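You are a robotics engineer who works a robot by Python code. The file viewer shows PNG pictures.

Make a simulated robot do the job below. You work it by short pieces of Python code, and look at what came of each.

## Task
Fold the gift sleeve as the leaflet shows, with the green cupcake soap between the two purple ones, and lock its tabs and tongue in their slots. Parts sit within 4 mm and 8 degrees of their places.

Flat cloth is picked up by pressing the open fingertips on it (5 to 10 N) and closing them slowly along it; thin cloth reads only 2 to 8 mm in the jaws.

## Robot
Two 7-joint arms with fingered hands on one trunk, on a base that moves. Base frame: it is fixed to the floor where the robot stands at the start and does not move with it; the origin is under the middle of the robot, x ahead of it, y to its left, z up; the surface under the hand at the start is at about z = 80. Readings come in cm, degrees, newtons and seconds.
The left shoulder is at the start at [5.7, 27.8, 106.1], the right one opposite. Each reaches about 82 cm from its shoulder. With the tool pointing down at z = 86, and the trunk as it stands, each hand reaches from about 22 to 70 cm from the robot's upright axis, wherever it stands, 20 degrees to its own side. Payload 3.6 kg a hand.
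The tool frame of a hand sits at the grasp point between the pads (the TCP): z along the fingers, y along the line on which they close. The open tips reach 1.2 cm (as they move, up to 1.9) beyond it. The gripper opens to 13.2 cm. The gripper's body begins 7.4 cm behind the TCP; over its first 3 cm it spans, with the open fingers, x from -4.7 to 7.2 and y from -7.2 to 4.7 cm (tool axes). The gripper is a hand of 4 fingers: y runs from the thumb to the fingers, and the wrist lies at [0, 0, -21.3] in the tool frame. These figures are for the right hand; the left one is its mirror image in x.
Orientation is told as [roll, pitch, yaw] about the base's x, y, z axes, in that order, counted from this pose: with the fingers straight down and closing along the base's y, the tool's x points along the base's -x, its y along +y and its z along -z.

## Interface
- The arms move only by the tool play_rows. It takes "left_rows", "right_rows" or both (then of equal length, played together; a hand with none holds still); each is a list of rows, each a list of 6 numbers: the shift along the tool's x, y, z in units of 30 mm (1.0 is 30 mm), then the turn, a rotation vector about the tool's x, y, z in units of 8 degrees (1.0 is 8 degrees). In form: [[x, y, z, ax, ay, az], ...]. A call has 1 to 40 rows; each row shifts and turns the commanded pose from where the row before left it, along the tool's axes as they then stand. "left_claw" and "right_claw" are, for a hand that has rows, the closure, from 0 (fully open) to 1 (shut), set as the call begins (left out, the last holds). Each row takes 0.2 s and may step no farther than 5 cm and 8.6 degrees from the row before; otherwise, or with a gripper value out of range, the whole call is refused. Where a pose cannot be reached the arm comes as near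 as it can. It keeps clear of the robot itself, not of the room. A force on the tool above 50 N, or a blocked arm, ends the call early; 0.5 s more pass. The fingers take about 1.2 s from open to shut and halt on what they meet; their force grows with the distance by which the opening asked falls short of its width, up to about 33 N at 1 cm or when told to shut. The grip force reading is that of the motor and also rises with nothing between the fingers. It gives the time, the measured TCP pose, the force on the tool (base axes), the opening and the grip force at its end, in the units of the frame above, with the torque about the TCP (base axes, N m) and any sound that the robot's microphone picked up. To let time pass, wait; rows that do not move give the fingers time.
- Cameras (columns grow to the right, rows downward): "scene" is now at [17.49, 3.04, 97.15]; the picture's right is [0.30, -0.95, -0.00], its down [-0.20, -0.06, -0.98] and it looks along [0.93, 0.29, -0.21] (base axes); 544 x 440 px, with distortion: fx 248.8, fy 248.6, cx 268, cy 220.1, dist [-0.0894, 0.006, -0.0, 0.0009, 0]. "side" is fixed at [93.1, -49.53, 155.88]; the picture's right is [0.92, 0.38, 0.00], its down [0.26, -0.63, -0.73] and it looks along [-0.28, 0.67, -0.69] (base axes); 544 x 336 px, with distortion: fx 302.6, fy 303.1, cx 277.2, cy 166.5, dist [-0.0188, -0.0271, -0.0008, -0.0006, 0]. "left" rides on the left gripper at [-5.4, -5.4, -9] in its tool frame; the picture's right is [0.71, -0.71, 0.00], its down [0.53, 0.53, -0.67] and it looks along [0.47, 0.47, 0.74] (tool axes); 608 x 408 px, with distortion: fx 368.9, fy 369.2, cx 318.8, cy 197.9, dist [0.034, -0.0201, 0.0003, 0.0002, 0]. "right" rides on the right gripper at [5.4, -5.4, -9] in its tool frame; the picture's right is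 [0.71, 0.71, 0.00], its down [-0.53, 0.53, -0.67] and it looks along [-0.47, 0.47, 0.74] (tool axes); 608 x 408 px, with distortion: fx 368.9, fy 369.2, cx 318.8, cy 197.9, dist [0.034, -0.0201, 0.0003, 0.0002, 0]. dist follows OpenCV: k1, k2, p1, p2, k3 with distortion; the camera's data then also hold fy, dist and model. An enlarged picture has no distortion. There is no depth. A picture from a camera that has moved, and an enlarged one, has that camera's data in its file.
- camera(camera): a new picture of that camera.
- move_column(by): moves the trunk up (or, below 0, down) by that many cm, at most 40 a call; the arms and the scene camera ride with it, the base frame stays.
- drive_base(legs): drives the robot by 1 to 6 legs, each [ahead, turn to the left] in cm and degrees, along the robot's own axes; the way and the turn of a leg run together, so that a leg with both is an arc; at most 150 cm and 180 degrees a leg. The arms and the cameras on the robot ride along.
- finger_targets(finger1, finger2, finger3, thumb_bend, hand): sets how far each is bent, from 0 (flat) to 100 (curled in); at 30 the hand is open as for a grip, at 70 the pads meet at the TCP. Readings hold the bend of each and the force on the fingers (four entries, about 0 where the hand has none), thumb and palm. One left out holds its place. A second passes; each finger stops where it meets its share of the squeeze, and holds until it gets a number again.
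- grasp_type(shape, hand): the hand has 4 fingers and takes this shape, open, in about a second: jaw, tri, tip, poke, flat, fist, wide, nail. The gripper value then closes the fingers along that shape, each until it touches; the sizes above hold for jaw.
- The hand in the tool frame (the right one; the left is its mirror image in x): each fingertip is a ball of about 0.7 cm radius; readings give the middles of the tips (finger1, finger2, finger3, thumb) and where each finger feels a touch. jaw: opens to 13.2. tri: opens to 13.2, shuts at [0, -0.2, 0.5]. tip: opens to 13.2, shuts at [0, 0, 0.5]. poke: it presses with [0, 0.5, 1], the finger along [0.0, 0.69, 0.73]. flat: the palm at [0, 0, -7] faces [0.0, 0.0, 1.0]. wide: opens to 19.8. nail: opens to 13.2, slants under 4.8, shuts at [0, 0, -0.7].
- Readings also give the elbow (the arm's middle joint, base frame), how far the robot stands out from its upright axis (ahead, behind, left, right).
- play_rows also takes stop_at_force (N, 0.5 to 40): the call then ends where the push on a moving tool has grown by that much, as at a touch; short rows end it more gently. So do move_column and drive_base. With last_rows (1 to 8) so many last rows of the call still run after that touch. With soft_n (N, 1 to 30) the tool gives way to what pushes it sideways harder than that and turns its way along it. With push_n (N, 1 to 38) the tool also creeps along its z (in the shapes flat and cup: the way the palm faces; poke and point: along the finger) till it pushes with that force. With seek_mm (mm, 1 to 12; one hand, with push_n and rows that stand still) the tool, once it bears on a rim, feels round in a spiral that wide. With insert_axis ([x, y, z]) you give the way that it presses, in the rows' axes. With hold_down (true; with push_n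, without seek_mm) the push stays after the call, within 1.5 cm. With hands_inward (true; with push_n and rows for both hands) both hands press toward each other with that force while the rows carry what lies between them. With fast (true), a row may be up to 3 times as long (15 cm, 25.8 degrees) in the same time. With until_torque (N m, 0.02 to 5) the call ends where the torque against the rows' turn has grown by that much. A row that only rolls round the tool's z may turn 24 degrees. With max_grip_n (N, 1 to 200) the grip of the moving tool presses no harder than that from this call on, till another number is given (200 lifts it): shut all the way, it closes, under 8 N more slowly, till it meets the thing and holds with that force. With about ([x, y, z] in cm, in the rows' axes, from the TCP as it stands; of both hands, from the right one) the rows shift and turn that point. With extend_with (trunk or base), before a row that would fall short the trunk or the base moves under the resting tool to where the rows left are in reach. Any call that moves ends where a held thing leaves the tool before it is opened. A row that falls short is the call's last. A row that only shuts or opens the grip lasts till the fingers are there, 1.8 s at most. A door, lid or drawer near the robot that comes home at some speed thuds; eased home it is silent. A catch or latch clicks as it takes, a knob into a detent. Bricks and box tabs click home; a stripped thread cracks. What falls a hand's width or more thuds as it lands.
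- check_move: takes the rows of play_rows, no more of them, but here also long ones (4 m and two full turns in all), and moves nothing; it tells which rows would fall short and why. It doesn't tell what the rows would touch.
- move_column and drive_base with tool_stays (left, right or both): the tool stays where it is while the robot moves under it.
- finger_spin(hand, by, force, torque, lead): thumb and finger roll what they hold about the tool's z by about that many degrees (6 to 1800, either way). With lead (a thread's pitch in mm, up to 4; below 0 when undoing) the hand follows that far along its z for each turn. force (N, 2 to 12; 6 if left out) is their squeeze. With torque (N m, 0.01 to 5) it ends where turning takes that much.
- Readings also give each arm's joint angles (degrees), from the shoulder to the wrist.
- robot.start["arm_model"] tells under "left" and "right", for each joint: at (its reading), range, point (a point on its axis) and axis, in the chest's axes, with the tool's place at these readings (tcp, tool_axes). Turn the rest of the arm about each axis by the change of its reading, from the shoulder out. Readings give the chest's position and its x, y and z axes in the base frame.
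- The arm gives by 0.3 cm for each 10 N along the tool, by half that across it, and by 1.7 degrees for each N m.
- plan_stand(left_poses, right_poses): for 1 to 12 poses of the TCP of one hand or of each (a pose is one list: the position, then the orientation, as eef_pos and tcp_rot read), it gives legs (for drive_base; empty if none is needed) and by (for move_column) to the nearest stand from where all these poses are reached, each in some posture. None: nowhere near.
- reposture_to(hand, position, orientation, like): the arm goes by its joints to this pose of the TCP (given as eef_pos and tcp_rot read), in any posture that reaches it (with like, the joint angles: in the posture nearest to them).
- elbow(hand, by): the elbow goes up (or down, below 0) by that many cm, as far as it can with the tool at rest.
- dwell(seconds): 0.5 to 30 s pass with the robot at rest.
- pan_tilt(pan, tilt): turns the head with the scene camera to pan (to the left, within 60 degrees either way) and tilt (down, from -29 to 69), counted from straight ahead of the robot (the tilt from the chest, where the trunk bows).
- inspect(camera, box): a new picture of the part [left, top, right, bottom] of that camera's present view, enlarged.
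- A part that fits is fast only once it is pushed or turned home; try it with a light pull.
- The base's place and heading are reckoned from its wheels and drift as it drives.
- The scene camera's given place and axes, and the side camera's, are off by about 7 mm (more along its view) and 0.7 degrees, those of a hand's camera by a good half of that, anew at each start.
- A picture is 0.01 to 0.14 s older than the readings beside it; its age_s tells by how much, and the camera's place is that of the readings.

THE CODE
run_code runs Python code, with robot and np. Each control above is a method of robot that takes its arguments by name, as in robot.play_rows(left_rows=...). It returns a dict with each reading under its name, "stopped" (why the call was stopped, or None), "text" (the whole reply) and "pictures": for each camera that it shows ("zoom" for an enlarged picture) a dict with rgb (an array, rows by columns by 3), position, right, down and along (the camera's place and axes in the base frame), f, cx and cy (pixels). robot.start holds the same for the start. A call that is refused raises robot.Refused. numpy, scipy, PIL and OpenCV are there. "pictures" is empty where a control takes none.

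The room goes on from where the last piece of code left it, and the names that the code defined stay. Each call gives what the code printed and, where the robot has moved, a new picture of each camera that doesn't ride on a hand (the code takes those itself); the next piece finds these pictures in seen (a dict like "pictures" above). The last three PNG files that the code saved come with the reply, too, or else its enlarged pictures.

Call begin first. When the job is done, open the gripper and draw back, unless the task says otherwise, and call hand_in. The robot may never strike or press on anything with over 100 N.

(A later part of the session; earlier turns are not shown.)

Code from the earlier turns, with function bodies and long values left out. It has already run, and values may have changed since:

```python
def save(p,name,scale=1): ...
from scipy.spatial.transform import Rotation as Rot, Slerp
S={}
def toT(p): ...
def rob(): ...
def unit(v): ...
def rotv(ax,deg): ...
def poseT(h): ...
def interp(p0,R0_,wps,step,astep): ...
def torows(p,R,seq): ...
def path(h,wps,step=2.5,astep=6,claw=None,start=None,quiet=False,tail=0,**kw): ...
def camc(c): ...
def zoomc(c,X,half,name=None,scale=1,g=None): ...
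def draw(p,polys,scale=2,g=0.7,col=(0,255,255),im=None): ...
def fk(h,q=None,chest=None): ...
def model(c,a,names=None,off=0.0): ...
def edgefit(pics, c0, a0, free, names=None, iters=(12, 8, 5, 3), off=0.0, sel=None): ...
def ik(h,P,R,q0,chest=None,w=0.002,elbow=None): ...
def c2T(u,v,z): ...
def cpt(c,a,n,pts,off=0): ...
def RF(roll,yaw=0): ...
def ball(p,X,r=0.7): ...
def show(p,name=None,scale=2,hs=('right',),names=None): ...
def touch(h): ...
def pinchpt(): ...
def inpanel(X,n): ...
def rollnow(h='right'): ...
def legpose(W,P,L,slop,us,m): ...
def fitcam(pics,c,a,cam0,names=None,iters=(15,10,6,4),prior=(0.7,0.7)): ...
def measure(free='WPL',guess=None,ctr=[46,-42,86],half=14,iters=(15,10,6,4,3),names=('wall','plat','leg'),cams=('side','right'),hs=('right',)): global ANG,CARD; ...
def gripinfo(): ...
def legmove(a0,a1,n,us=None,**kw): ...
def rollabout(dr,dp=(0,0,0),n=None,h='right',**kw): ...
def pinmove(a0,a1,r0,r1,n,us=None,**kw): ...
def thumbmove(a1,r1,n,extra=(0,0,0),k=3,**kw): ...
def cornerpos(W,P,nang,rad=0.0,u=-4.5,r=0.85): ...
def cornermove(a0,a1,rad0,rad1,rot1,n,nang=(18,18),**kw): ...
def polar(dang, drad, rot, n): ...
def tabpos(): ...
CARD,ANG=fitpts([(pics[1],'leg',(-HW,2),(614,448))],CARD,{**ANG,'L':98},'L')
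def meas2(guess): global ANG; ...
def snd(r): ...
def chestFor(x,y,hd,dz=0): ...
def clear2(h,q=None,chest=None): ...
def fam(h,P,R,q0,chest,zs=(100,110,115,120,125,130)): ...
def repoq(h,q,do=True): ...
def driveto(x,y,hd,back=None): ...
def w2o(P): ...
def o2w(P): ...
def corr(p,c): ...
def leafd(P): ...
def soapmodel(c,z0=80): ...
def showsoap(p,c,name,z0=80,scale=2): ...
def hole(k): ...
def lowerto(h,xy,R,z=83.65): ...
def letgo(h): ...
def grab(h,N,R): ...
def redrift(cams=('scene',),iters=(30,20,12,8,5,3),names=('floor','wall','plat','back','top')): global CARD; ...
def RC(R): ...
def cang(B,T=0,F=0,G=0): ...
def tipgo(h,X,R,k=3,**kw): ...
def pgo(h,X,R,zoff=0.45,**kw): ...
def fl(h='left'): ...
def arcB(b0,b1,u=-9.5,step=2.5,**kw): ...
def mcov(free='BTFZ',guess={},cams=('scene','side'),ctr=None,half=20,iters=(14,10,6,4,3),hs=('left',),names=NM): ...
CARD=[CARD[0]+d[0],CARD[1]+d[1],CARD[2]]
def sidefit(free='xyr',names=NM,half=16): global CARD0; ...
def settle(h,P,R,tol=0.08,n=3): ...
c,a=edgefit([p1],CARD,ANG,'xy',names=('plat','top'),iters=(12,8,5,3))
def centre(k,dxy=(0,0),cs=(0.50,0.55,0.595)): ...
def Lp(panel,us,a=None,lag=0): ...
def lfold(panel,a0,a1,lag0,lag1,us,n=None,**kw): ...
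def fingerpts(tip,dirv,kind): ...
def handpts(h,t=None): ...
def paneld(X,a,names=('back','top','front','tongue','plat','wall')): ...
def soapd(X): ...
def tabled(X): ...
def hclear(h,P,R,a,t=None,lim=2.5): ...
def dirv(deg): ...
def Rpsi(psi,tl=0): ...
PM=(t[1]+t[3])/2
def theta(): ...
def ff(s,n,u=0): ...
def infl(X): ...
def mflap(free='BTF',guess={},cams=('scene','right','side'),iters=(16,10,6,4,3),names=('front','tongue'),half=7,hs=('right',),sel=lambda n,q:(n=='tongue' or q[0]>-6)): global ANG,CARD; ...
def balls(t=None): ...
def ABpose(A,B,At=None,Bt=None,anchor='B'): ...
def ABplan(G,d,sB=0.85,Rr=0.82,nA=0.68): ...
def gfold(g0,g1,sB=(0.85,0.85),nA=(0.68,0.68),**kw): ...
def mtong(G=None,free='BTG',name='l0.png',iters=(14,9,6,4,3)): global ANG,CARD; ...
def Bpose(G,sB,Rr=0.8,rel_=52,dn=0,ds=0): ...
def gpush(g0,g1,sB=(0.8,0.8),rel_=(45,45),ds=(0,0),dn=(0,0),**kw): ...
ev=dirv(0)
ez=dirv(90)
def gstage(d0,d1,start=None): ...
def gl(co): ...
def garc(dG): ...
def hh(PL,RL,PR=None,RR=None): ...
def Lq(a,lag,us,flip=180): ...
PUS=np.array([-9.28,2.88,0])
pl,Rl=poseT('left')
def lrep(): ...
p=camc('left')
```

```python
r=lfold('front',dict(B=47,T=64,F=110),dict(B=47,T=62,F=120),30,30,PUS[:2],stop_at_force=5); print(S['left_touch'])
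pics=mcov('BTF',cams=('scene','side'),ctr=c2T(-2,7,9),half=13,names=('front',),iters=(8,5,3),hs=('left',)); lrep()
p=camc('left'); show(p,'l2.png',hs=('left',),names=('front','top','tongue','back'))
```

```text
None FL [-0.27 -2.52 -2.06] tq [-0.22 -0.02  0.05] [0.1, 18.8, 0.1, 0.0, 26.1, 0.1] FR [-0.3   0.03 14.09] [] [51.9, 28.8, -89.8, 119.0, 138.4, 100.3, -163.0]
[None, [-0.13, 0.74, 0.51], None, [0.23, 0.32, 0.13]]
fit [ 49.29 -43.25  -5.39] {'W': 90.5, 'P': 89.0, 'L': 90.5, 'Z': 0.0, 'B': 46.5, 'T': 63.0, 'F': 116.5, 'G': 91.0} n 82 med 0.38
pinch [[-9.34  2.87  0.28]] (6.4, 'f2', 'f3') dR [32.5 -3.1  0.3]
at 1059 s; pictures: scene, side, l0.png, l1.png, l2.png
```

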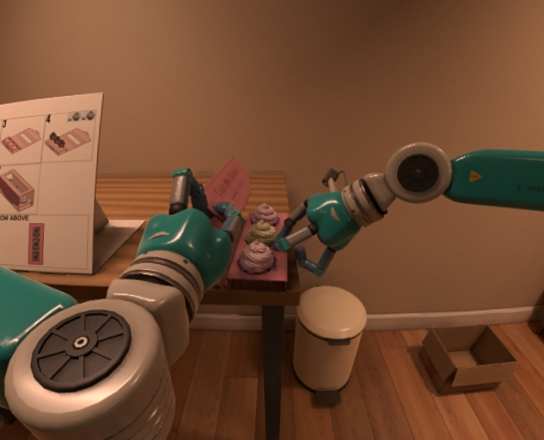

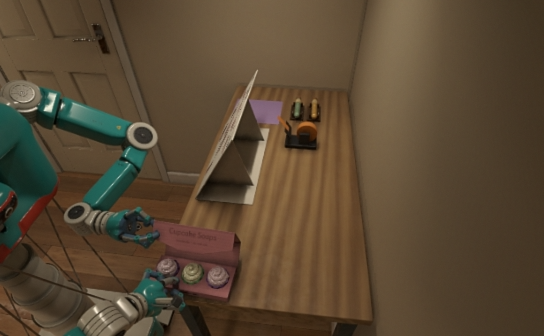

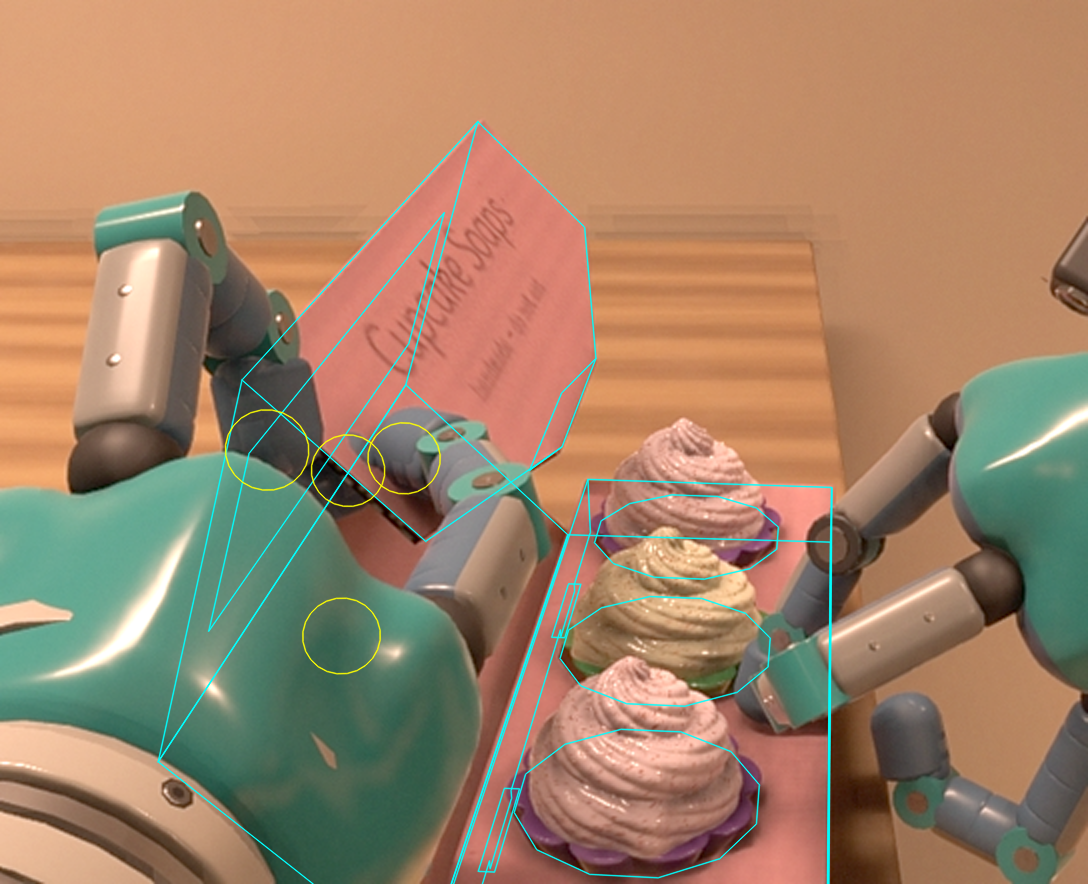

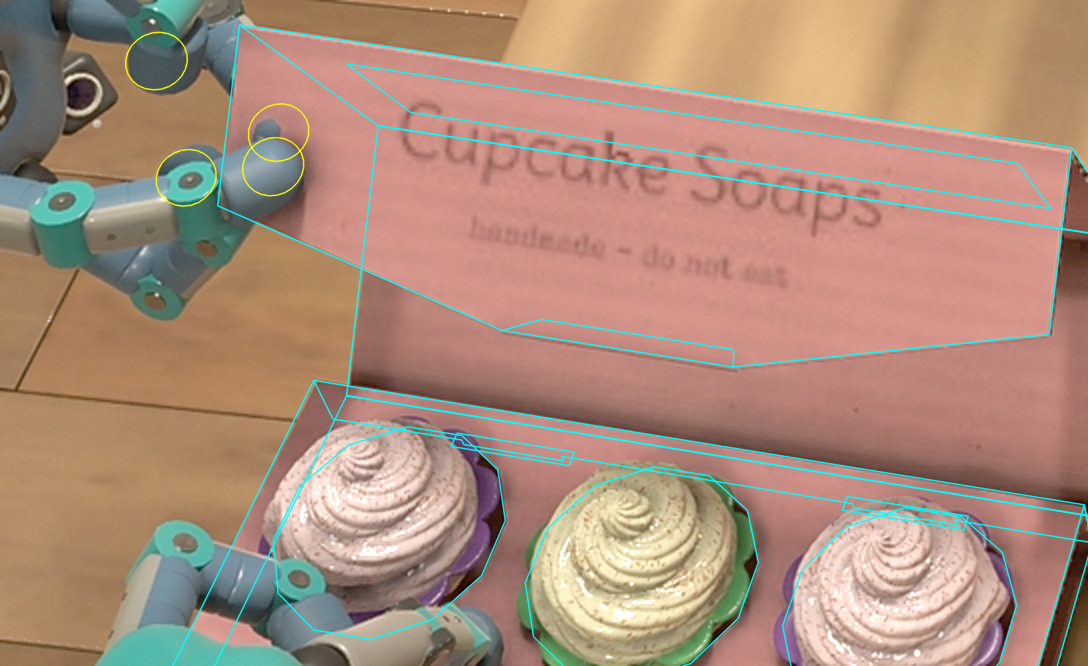

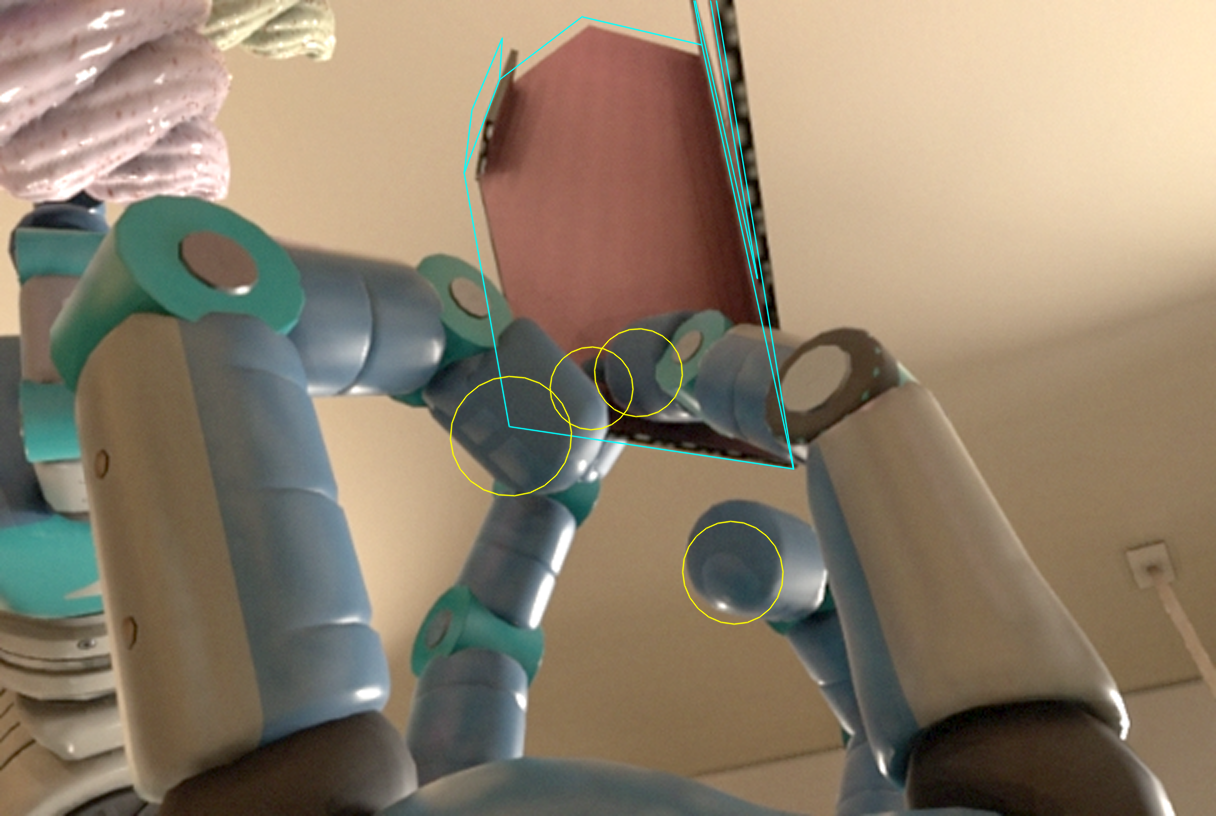

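```python
def Lt(a,lag,us,tilt=0):
    X,R=Lp('front',us,a,lag); R=R@rotv([1,0,0],tilt); return X-R@PM,R
for tl in(0,10,-10,14):
    a=cang(47,62,128,91); P,R=Lt(a,30,PUS[:2],tl)
    print(tl,{n:round(float(paneld(P+Q@R.T,a,('top','back')).min()-r),2) for n,(Q,r) in handpts('left').items() if n in('th','thtip','f3','f3tip','f1')},round(float(paneld(P+handpts('left')['f2'][0]@R.T,a,('front',)).min()-.85),2),hh(P,R),ik('left',P,R,S['left_joint angles'])[0].round())
for tl in(10,-10):
    W=[Lt(cang(47,62,118,91),30,PUS[:2],tl),Lt(cang(47,61,129,91),30,PUS[:2],tl)]
    p,R=poseT('left'); print(tl,robot.check_move(left_rows=torows(p,R,interp(p,R,W,2,4)))['text'][:300])
```

```text
0 {'f1': 2.45, 'f3': 0.86, 'f3tip': 1.11, 'th': -0.53, 'thtip': 0.94} 0.53 (6.1, 'f2', 'f3') [  54.   29.  -92.  119.  140.  101. -169.]
10 {'f1': 2.85, 'f3': 1.16, 'f3tip': 1.44, 'th': -0.09, 'thtip': 0.92} 0.63 (5.4, 'f2', 'f3') [  53.   22.  -89.  114.  141.  111. -172.]
-10 {'f1': 2.04, 'f3': 0.58, 'f3tip': 0.78, 'th': -0.85, 'thtip': 0.98} 0.38 (6.7, 'f2', 'f3') [  56.   36.  -95.  122.  138.   90. -164.]
14 {'f1': 3.0, 'f3': 1.29, 'f3tip': 1.58, 'th': 0.03, 'thtip': 0.91} 0.66 (5.2, 'f2', 'f3') [  54.   20.  -89.  112.  142.  115. -172.]
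10 every row is in reach
left fingertips at the last pose, as now bent (base frame): [[45.6, -20.7, 90.0], [49.0, -20.5, 92.0], [45.6, -20.5, 93.9], [48.2, -19.6, 91.9]]
-10 every row is in reach
left fingertips at the last pose, as now bent (base frame): [[45.6, -19.6, 89.9], [48.8, -20.6, 92.0], [45.5, -19.4, 93.8], [48.3, -19.5, 91.9]]
at 1059 s; pictures: scene, side
```

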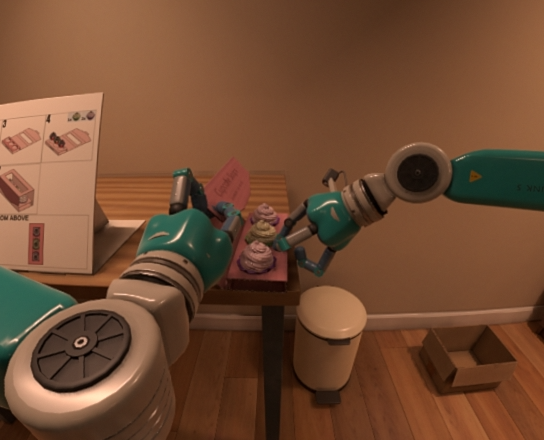

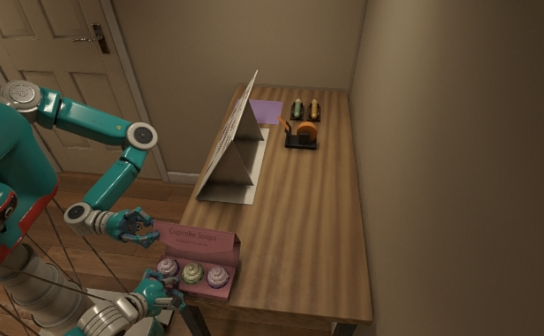

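```python
def lgo(seq,**kw):
    # seq: list of (B,T,F,lag,tilt); linear steps in these numbers
    W=[]
    for s0,s1 in zip(seq[:-1],seq[1:]):
        s0,s1=np.array(s0,float),np.array(s1,float); n=int(np.abs(s1-s0).max()/2.5)+1
        for k in np.linspace(0,1,n+1)[1:]:
            s=s0+(s1-s0)*k; W.append(Lt(cang(s[0],s[1],s[2],ANG['G']),s[3],PUS[:2],s[4]))
    r=path('left',W,step=1.0,astep=5,tail=3,quiet=True,**kw); ANG.update(B=seq[-1][0],T=seq[-1][1],F=seq[-1][2])
    print(r['stopped'],'FL',fl(),'tq',toT(S['left_torque']),S['left_finger forces'],'FR',fl('right'),snd(r),S['left_joint angles']); return r
r=lgo([(47,62,120,30,0),(47,62,117,30,10)],stop_at_force=5)
r=lgo([(47,62,117,30,10),(47,60,128,30,11)],stop_at_force=5)
pics=mcov('BTF',cams=('scene','side'),ctr=c2T(-2,7,9),half=13,names=('front',),iters=(8,5,3),hs=('left',)); lrep()
```

```text
None FL [-2.53 -0.54 -1.4 ] tq [-0.1  -0.06 -0.17] [0.1, 17.5, 0.0, 0.0, 17.7, 0.1] FR [ 1.31  0.14 12.48] [] [51.2, 22.3, -86.0, 115.6, 141.2, 109.3, -165.0]
None FL [-0.8  -1.67 -1.74] tq [-0.12 -0.07 -0.11] [0.1, 17.8, 0.1, 0.0, 21.0, 0.0] FR [ 0.48  0.34 14.26] [] [52.6, 22.3, -88.2, 114.5, 141.1, 111.7, -171.0]
fit [ 49.29 -43.25  -5.39] {'W': 90.5, 'P': 89.0, 'L': 90.5, 'Z': 0.0, 'B': 49.2, 'T': 59.9, 'F': 131.2, 'G': 91.0} n 80 med 0.52
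pinch [[-9.25  2.59  0.18]] (5.8, 'f2', 'f3') dR [24.5  1.1 10.7]
at 1063 s; pictures: scene, side, l0.png, l1.png
```

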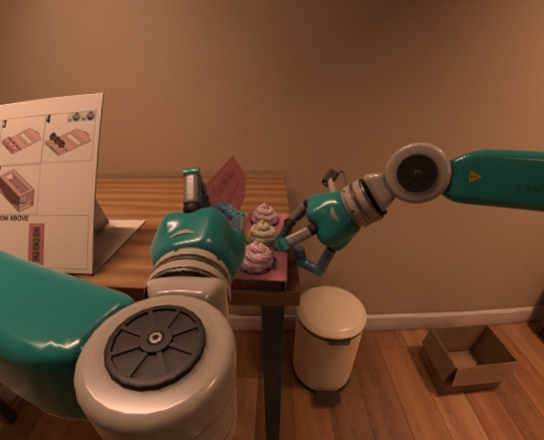

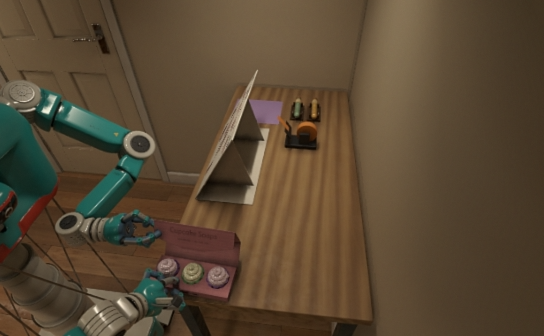

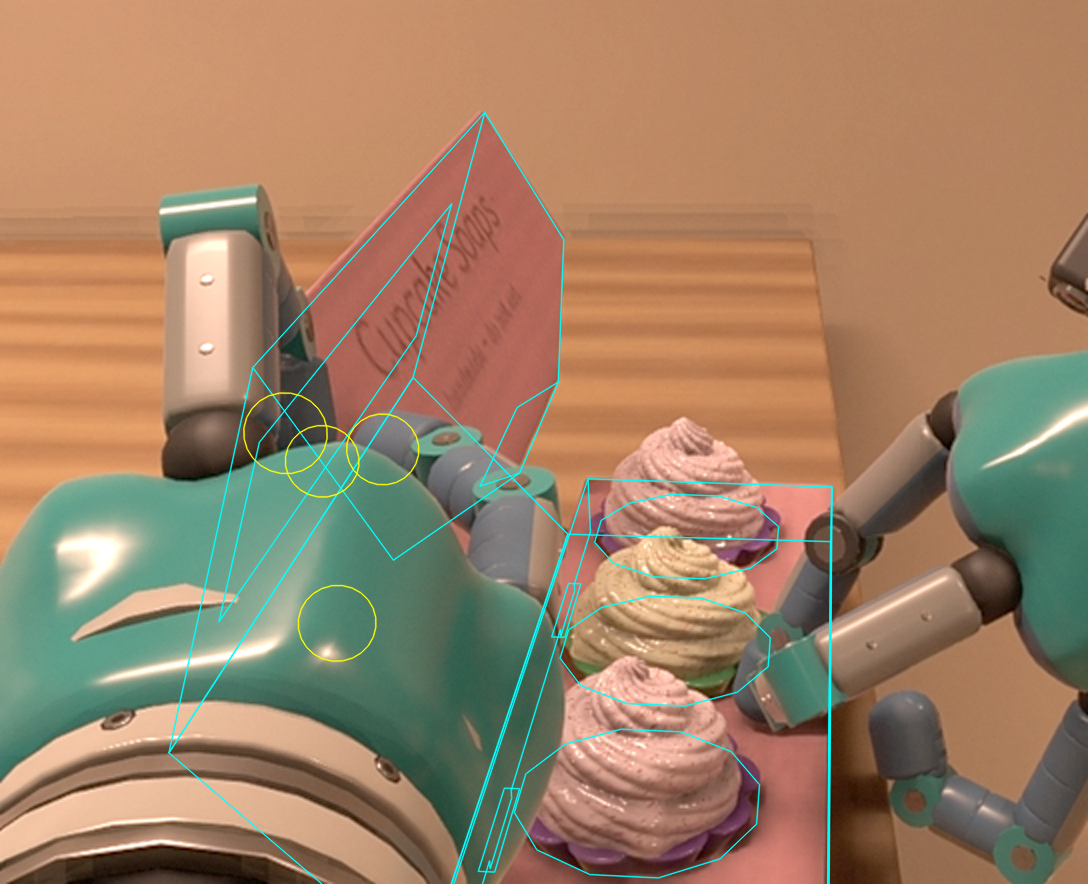

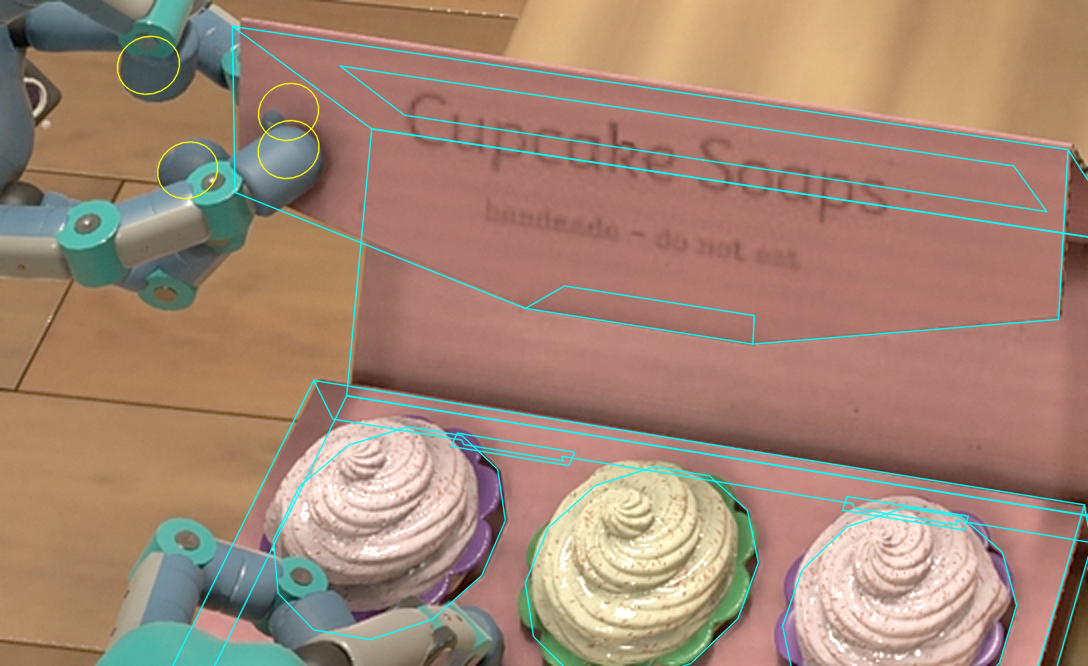

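```python
a=cang(55,65,93,91); P,R=Lt(a,0,PUS[:2],0); print(hh(P,R))
r=lgo([(47,60,128,30,11),(48,62,110,14,4),(55,65,93,0,0)],stop_at_force=5)
pics=mcov('BTF',cams=('scene','side'),ctr=c2T(-2,7,9),half=13,names=('front',),iters=(8,5,3),hs=('left',)); lrep()
```

```text
(2.6, 'f1', 'f3')
None FL [ 0.21 -0.45 -0.1 ] tq [-0.03 -0.06 -0.03] [0.1, 12.9, 0.1, 0.1, 12.6, 0.0] FR [ 0.1   0.49 13.72] [] [42.0, 22.0, -79.8, 115.0, 131.6, 92.9, -127.8]
fit [ 49.29 -43.25  -5.39] {'W': 90.5, 'P': 89.0, 'L': 90.5, 'Z': 0.0, 'B': 54.6, 'T': 66.0, 'F': 89.0, 'G': 91.0} n 96 med 0.51
pinch [[-9.36  2.83  0.24]] (2.6, 'f1', 'f3') dR [ 3.7 -0.7  0.1]
at 1066 s; pictures: scene, side, l0.png, l1.png
```

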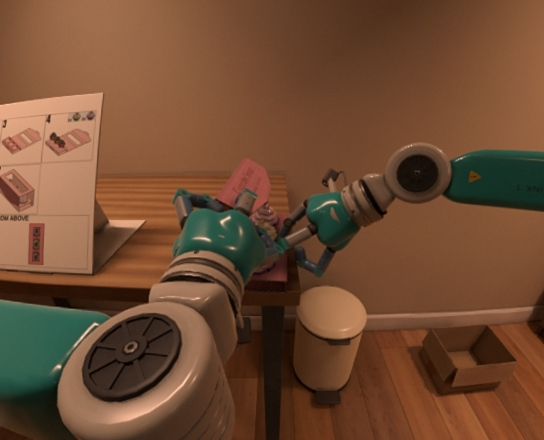

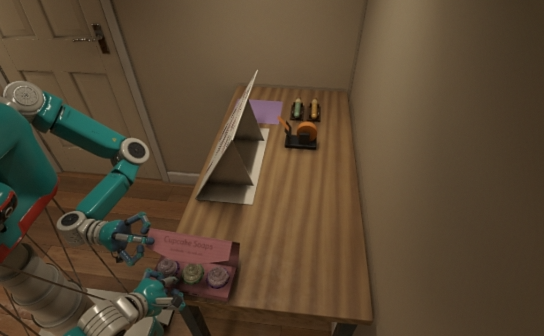

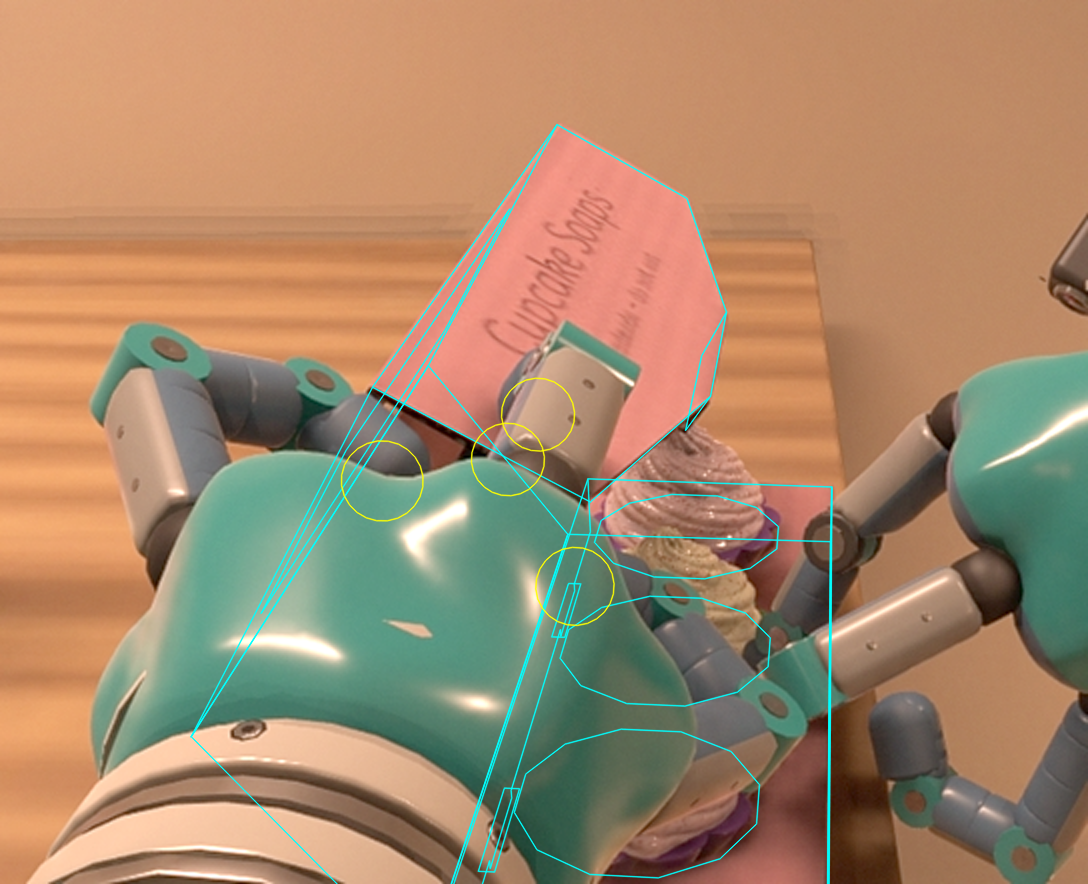

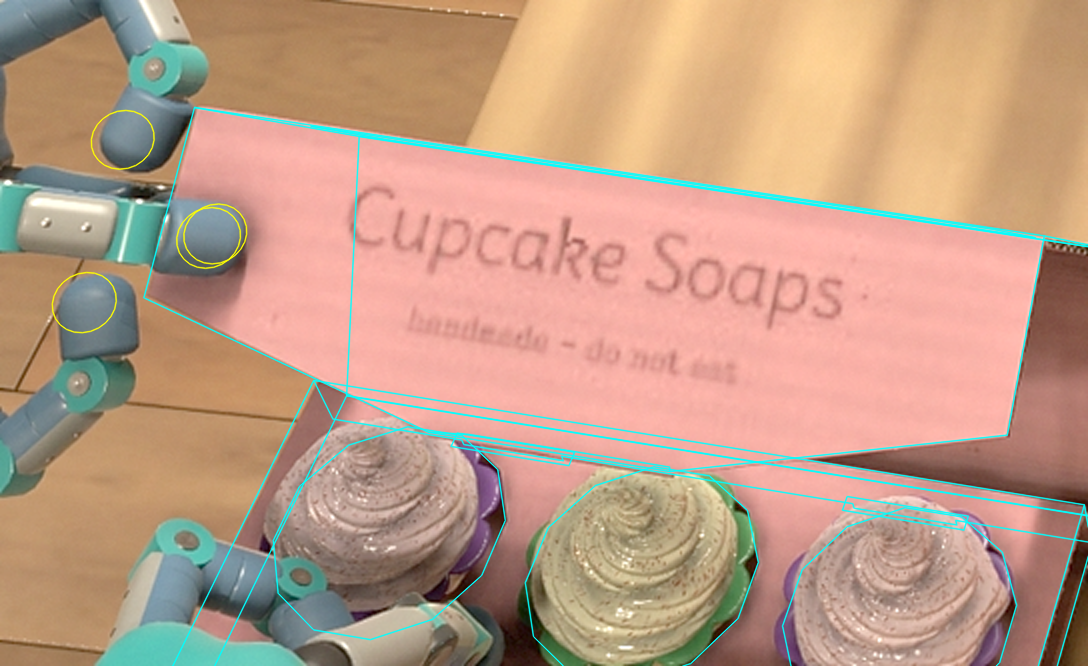

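```python
p,R=poseT('right')
r=path('right',[(p+ez*1.3,R),(p+ez*2.0-ev*4,R),(p+ez*3-ev*9,R)],step=0.8,tail=2)
print('FL',fl())
pics=mcov('xyr',cams=('scene','side','right'),ctr=c2T(0,4,3),half=13,names=('plat','wall'),hs=(),iters=(6,4,3))
```

```text
>> left_touch: [-, [-0.02, 0.67, 0.52], -, [0.02, 0.5, 0.12]]
right p [ 44.69 -50.89  85.53] z [ 0.25  0.73 -0.64] y [-0.53 -0.45 -0.72] F [-0.34 -0.11  0.5 ] w 0.0 ff [0.1, 0.0, 0.1, 0.1, 0.1, 0.0]
FL [-0.09 -0.28 -0.25]
fit [ 49.33 -43.29  -5.78] {'W': 90.5, 'P': 89.0, 'L': 90.5, 'Z': 0.0, 'B': 54.6, 'T': 66.0, 'F': 89.0, 'G': 91.0} n 372 med 1.01
at 1070 s; pictures: scene, side, l0.png, l1.png, l2.png
```

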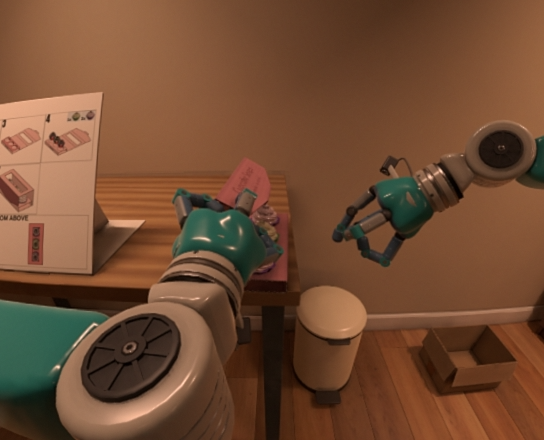

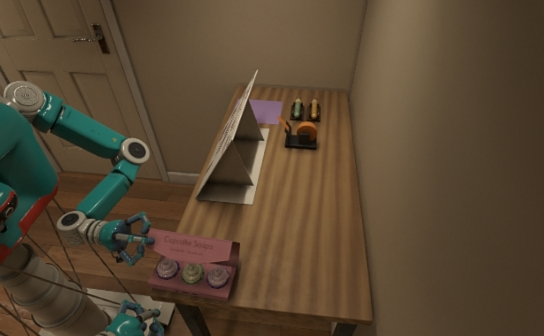

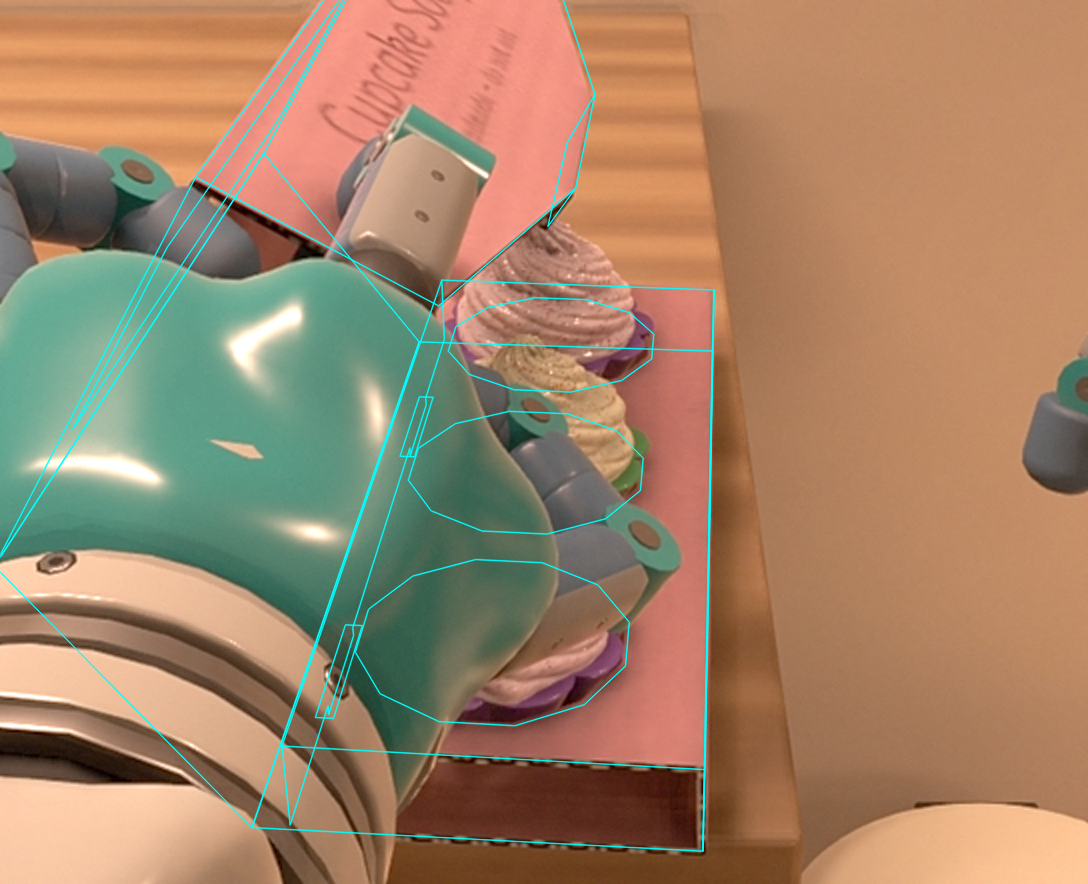

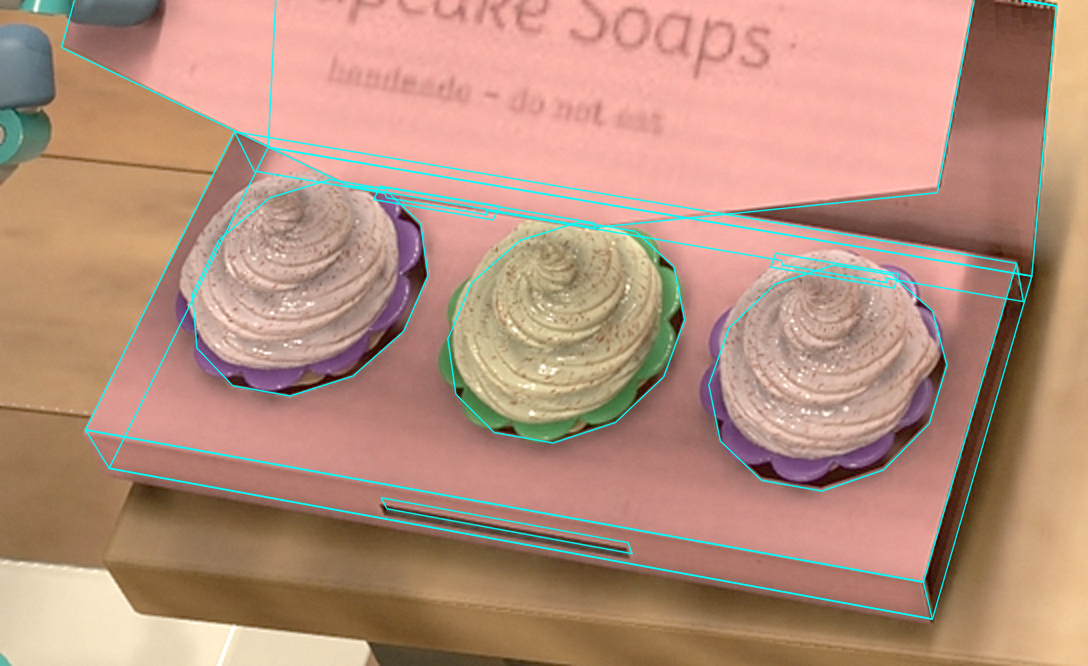

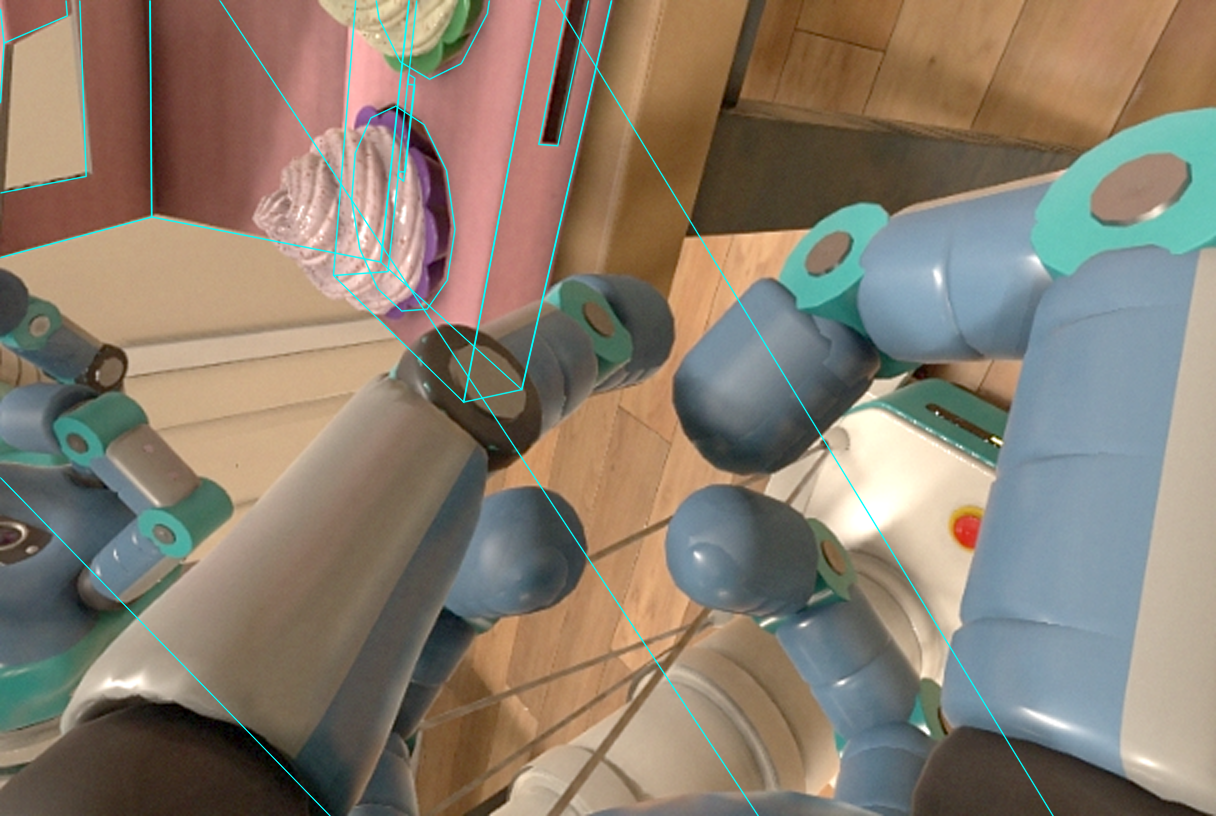

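```python
ims_=[]
for k in(-1,0,1):
    z=zoomc('side',hole(k)+[0,0,0.5],4.5)
    c,a=edgefit([zoomc('side',c2T(0,4,2),13)],CARD,ANG,'xyr',names=('plat',),iters=(4,3)) if k==-1 else (c,a)
    Hc=cpt(c,a,'plat',(6.82*k,4.5))[0]
    im=draw(z,soapmodel(Hc,80.2)[:1],2,col=(255,255,0)); im=draw(z,model(c,a,('plat',)),2,im=im); save(im,f's{k+1}.png')
```

```text
fit [ 49.33 -43.27  -5.61] {'W': 90.5, 'P': 89.0, 'L': 90.5, 'Z': 0.0, 'B': 54.6, 'T': 66.0, 'F': 89.0, 'G': 91.0} n 136 med 0.51
at 1070 s; pictures: s0.png, s1.png, s2.png
```

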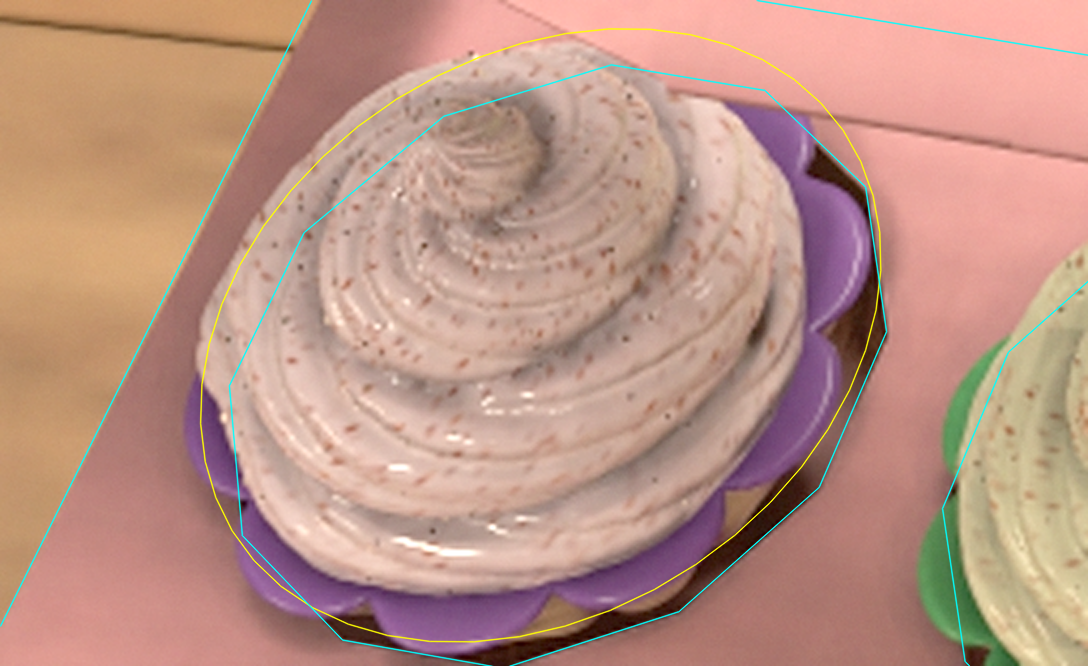

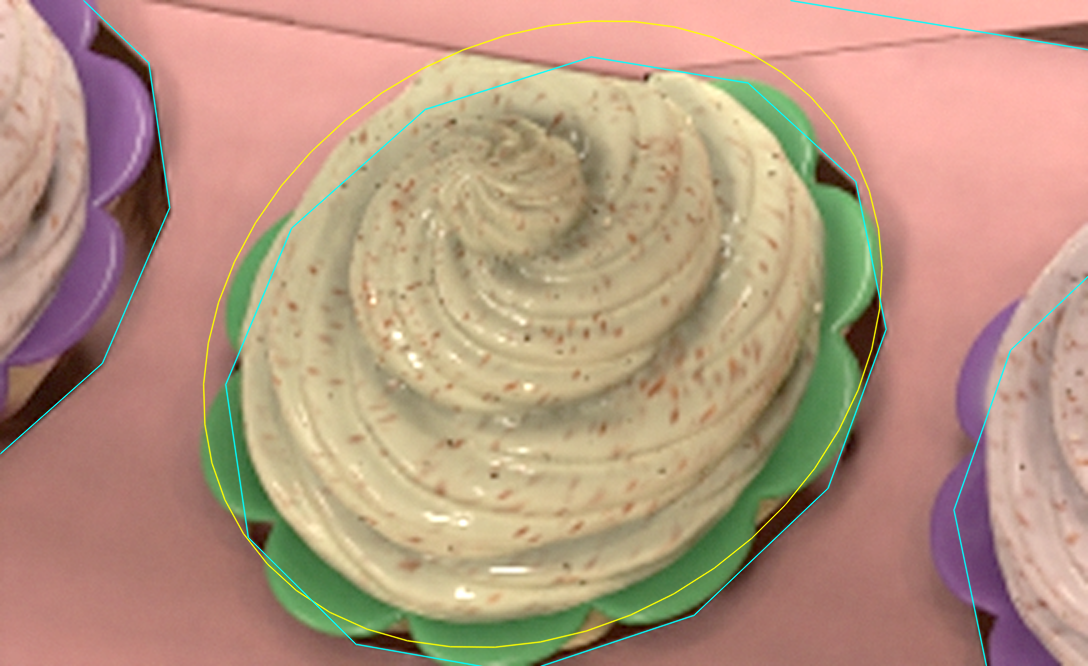

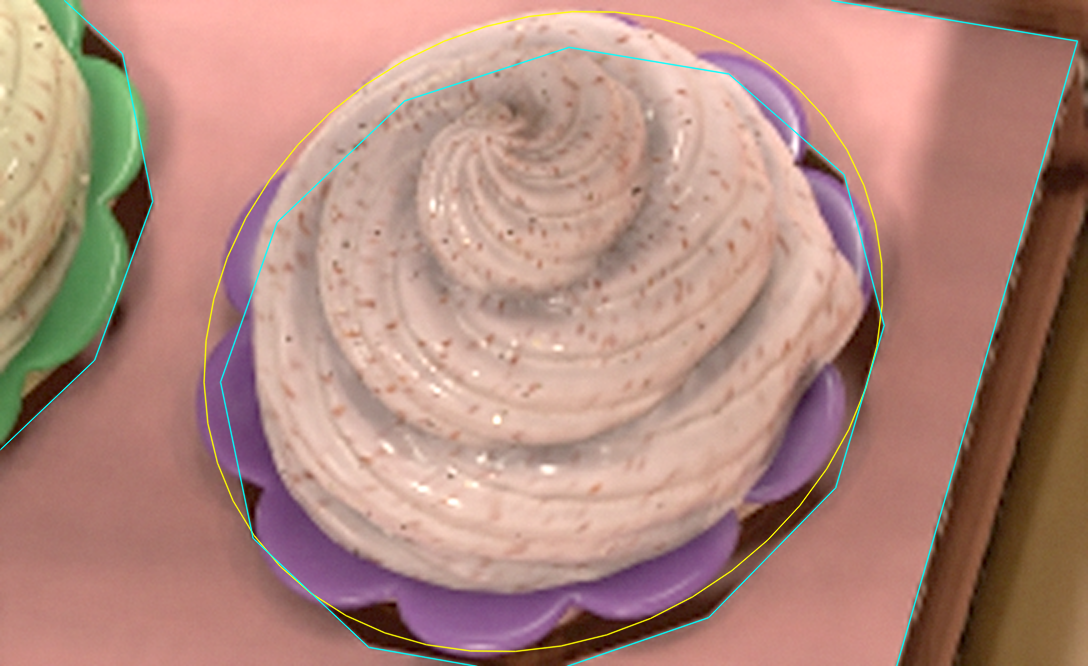

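```python
def viewpose(C,X,Rg,px=(320,70)):
    # nearest orientation to Rg with the right camera at C seeing X at pixel px
    rt,dn,al=np.array([0.71,0.71,0]),np.array([-0.53,0.53,-0.67]),np.array([-0.47,0.47,0.74])
    d=unit(al+rt*(px[0]-318.8)/369+dn*(px[1]-197.9)/369); w=unit(X-C); a=Rg@d; ax=np.cross(a,w)
    R=rotv(ax,np.degrees(np.arctan2(np.linalg.norm(ax),a@w)))@Rg
    return C-R@np.array([5.4,-5.4,-9]),R
CL=[(55,66,89,0,0),(66,72,87,0,0),(80,80,80,-5,0),(87,86,76,-9,0),(90,89,75,-10,0)]
LP=[Lt(cang(B,T,F,91),lag,PUS[:2],tl) for B,T,F,lag,tl in CL+[(90,90,90,0,0)]]
for C in((5,-14,1.6),(8,-13,1.6),(10,-11,1.6)):
    P,R=viewpose(c2T(*C),c2T(1,0,1),Rpsi(190)); q,e=ik('right',P,R,S['right_joint angles'])
    print(C,inpanel(P,'floor').round(1),R[:,2].round(2),q.round(),round(e,2),hclear('right',P,R,cang(90,89,75,91),lim=4),[hh(*L,P,R)[0] for L in LP])
for s,(P,R) in zip(CL+[(90,90,90,0,0)],LP):
    a=cang(*s[:3],91); tg=np.concatenate([cpt(CARD,a,'tongue',[(u,s_) for u in(-2.9,0,2.9) for s_ in(0,1.25)]),cpt(CARD,a,'front',[(u,np.interp(abs(u),[2.95,10.62],[6.45,4.5])) for u in np.linspace(-10.6,10.6,15)])])
    print(s,'tip',inpanel(cpt(CARD,a,'tongue',(0,1.2)),'floor').round(2),'soap',soapd(tg).min().round(1),{k:v for k,v in hclear('left',P,R,a,lim=1.8).items() if k not in('th/card','thtip/card','f2/card','f2tip/card')},{n:round(float(paneld(P+Q@R.T,a,('plat','wall')).min()-r),2) for n,(Q,r) in handpts('left').items() if n in('th','f1')})
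```

```text
(5, -14, 1.6) [[-0.5 -4.  -1.4]] [0.1  0.97 0.24] [  48.    9.  -37.   11.  -27.   87. -127.] 1.78 {'f1/table': 3.7, 'f2/table': 3.1, 'f2tip/table': 3.7, 'f3/table': 3.2, 'th/card': 2.4, 'th/table': 2.3, 'thtip/card': 2.2, 'thtip/table': 1.1} [14.2, 11.4, 8.2, 6.9, 6.5, 7.7]
(8, -13, 1.6) [[ 0.4 -4.4 -1.4]] [-0.11  0.97  0.23] [  52.   12.  -55.   11.  -15.   90. -123.] 4.54 {'f1/table': 3.4, 'f2/table': 3.6, 'th/card': 2.7, 'th/table': 2.7, 'thtip/card': 2.4, 'thtip/table': 1.6} [15.5, 13.0, 10.3, 9.0, 8.6, 9.1]
(10, -11, 1.6) [[ 0.9 -4.  -1.3]] [-0.29  0.93  0.23] [  54.   12.  -57.   11.  -18.   93. -119.] 6.93 {'f1/card': 3.7, 'f1/table': 2.2, 'f1tip/table': 3.5, 'f2/table': 3.3, 'f2tip/table': 3.8, 'th/card': 2.4, 'th/table': 2.4, 'thtip/card': 2.2, 'thtip/table': 1.3} [16.2, 13.9, 11.1, 9.9, 9.6, 9.8]
(55, 66, 89, 0, 0) tip [[-0.    3.57  9.69]] soap 3.8 {'f1/card': 1.3, 'f1tip/card': 0.9, 'f3/card': 0.3, 'f3tip/card': 0.8} {'f1': 6.71, 'th': 6.37}
(66, 72, 87, 0, 0) tip [[-0.    1.51  7.53]] soap 3.0 {'f1/card': 1.3, 'f1tip/card': 0.9, 'f3/card': 0.3, 'f3tip/card': 0.8} {'f1': 4.3, 'th': 5.43}
(80, 80, 80, -5, 0) tip [[ 0.  -0.5  4.3]] soap 2.5 {'f1/card': 1.3, 'f1tip/card': 0.9, 'f3/card': 0.3, 'f3tip/card': 0.9} {'f1': 2.22, 'th': 3.23}
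(87, 86, 76, -9, 0) tip [[ 0.   -0.9   2.12]] soap 2.4 {'f1/card': 1.3, 'f1tip/card': 0.9, 'f3/card': 0.2, 'f3tip/card': 0.9} {'f1': 1.57, 'th': 1.6}
(90, 89, 75, -10, 0) tip [[ 0.   -0.79  1.1 ]] soap 2.7 {'f1/card': 1.3, 'f1/table': 1.2, 'f1tip/card': 0.8, 'f3/card': 0.2, 'f3tip/card': 0.9} {'f1': 1.48, 'th': 0.84}
(90, 90, 90, 0, 0) tip [[0.   1.03 1.02]] soap 1.6 {'f1/card': 0.1, 'f1/table': 0.8, 'f1tip/card': 0.8, 'f3/card': 0.3, 'f3tip/card': 0.8, 'th/soap': 1.5, 'thtip/soap': 1.7} {'f1': 0.09, 'th': 1.53}
at 1070 s; pictures: none, as the robot has not moved
```

```python
print(rob(),{k:v for k,v in S.items() if 'chest' in k or 'column' in k})
```

```text
[ -4.45 -38.96  -1.8 ] {'chest position': [7.46, -38.37, 114.16], 'chest axes': [[0.9672, 0.2519, -0.0318], [-0.252, 0.9677, 0.0], [0.0308, 0.008, 0.9995]]}
at 1070 s; pictures: none, as the robot has not moved
```

```python
r0=rob()
Vp=[viewpose(c2T(*C),c2T(1,0,1),Rpsi(190)) for C in((6,-14,1.4),(9,-13,1.4))]
for dz in(-6,-10,-14):
    ch=chestFor(r0[0],r0[1],r0[2],dz); print('dz',dz)
    q=S['left_joint angles']
    for P,R in LP[::2]+[LP[-1]]:
        q,e=ik('left',P,R,q,ch); print('   L',q.round(),round(e,2),fk('left',q,ch)[0][3].round(),min(clear2('left',q,ch).values()))
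    for P,R in Vp:
        q,e=ik('right',P,R,[40,20,-25,60,-50,60,-90],ch); print('   R',q.round(),round(e,2),fk('right',q,ch)[0][3].round())
```

```text
dz -6
   L [  45.   22.  -74.  123.  137.   96. -133.] 0.0 [23. -6. 88.] 15.0
   L [  50.   12.  -83.  109.  137.   99. -149.] 0.0 [ 24. -11.  88.] 14.1
   L [  51.   10.  -87.  102.  137.   99. -152.] 0.0 [ 24. -12.  88.] 14.2
   L [  57.   12.  -93.  103.  143.  104. -172.] 0.0 [ 26. -13.  90.] 13.4
   R [  52.    9.  -21.   11.  -43.   93. -120.] 0.19 [ 24. -68.  90.]
   R [  56.   12.  -44.   11.  -26.   96. -116.] 3.15 [ 25. -68.  92.]
dz -10
   L [  49.   21.  -70.  127.  141.   99. -138.] 0.0 [24. -6. 85.] 12.9
   L [  54.   13.  -80.  113.  141.  102. -153.] 0.0 [ 26. -12.  86.] 11.9
   L [  54.   11.  -85.  108.  141.  102. -156.] 0.0 [ 25. -13.  86.] 12.0
   L [  64.   13.  -93.  109.  150.  109. -172.] 0.0 [ 28. -13.  90.] 11.3
   R [  42.   15.  -21.   40.  -43.   82. -106.] 0.0 [ 21. -72.  83.]
   R [  59.   13.  -44.   11.  -24.   98. -113.] 1.69 [ 26. -68.  89.]
dz -14
   L [  53.   20.  -66.  130.  146.  103. -143.] 0.0 [26. -8. 83.] 10.9
   L [  58.   13.  -77.  117.  145.  106. -156.] 0.0 [ 27. -12.  84.] 9.9
   L [  59.   11.  -82.  112.  145.  106. -160.] 0.0 [ 27. -13.  84.] 10.1
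   L [  71.   14.  -91.  114.  157.  113. -172.] 0.0 [ 30. -14.  90.] 9.7
   R [ 40.  18. -21.  53. -43.  76. -98.] 0.0 [ 20. -74.  79.]
   R [  61.   12.  -27.   11.  -39.  101. -108.] 0.34 [ 27. -68.  87.]
at 1070 s; pictures: none, as the robot has not moved
```

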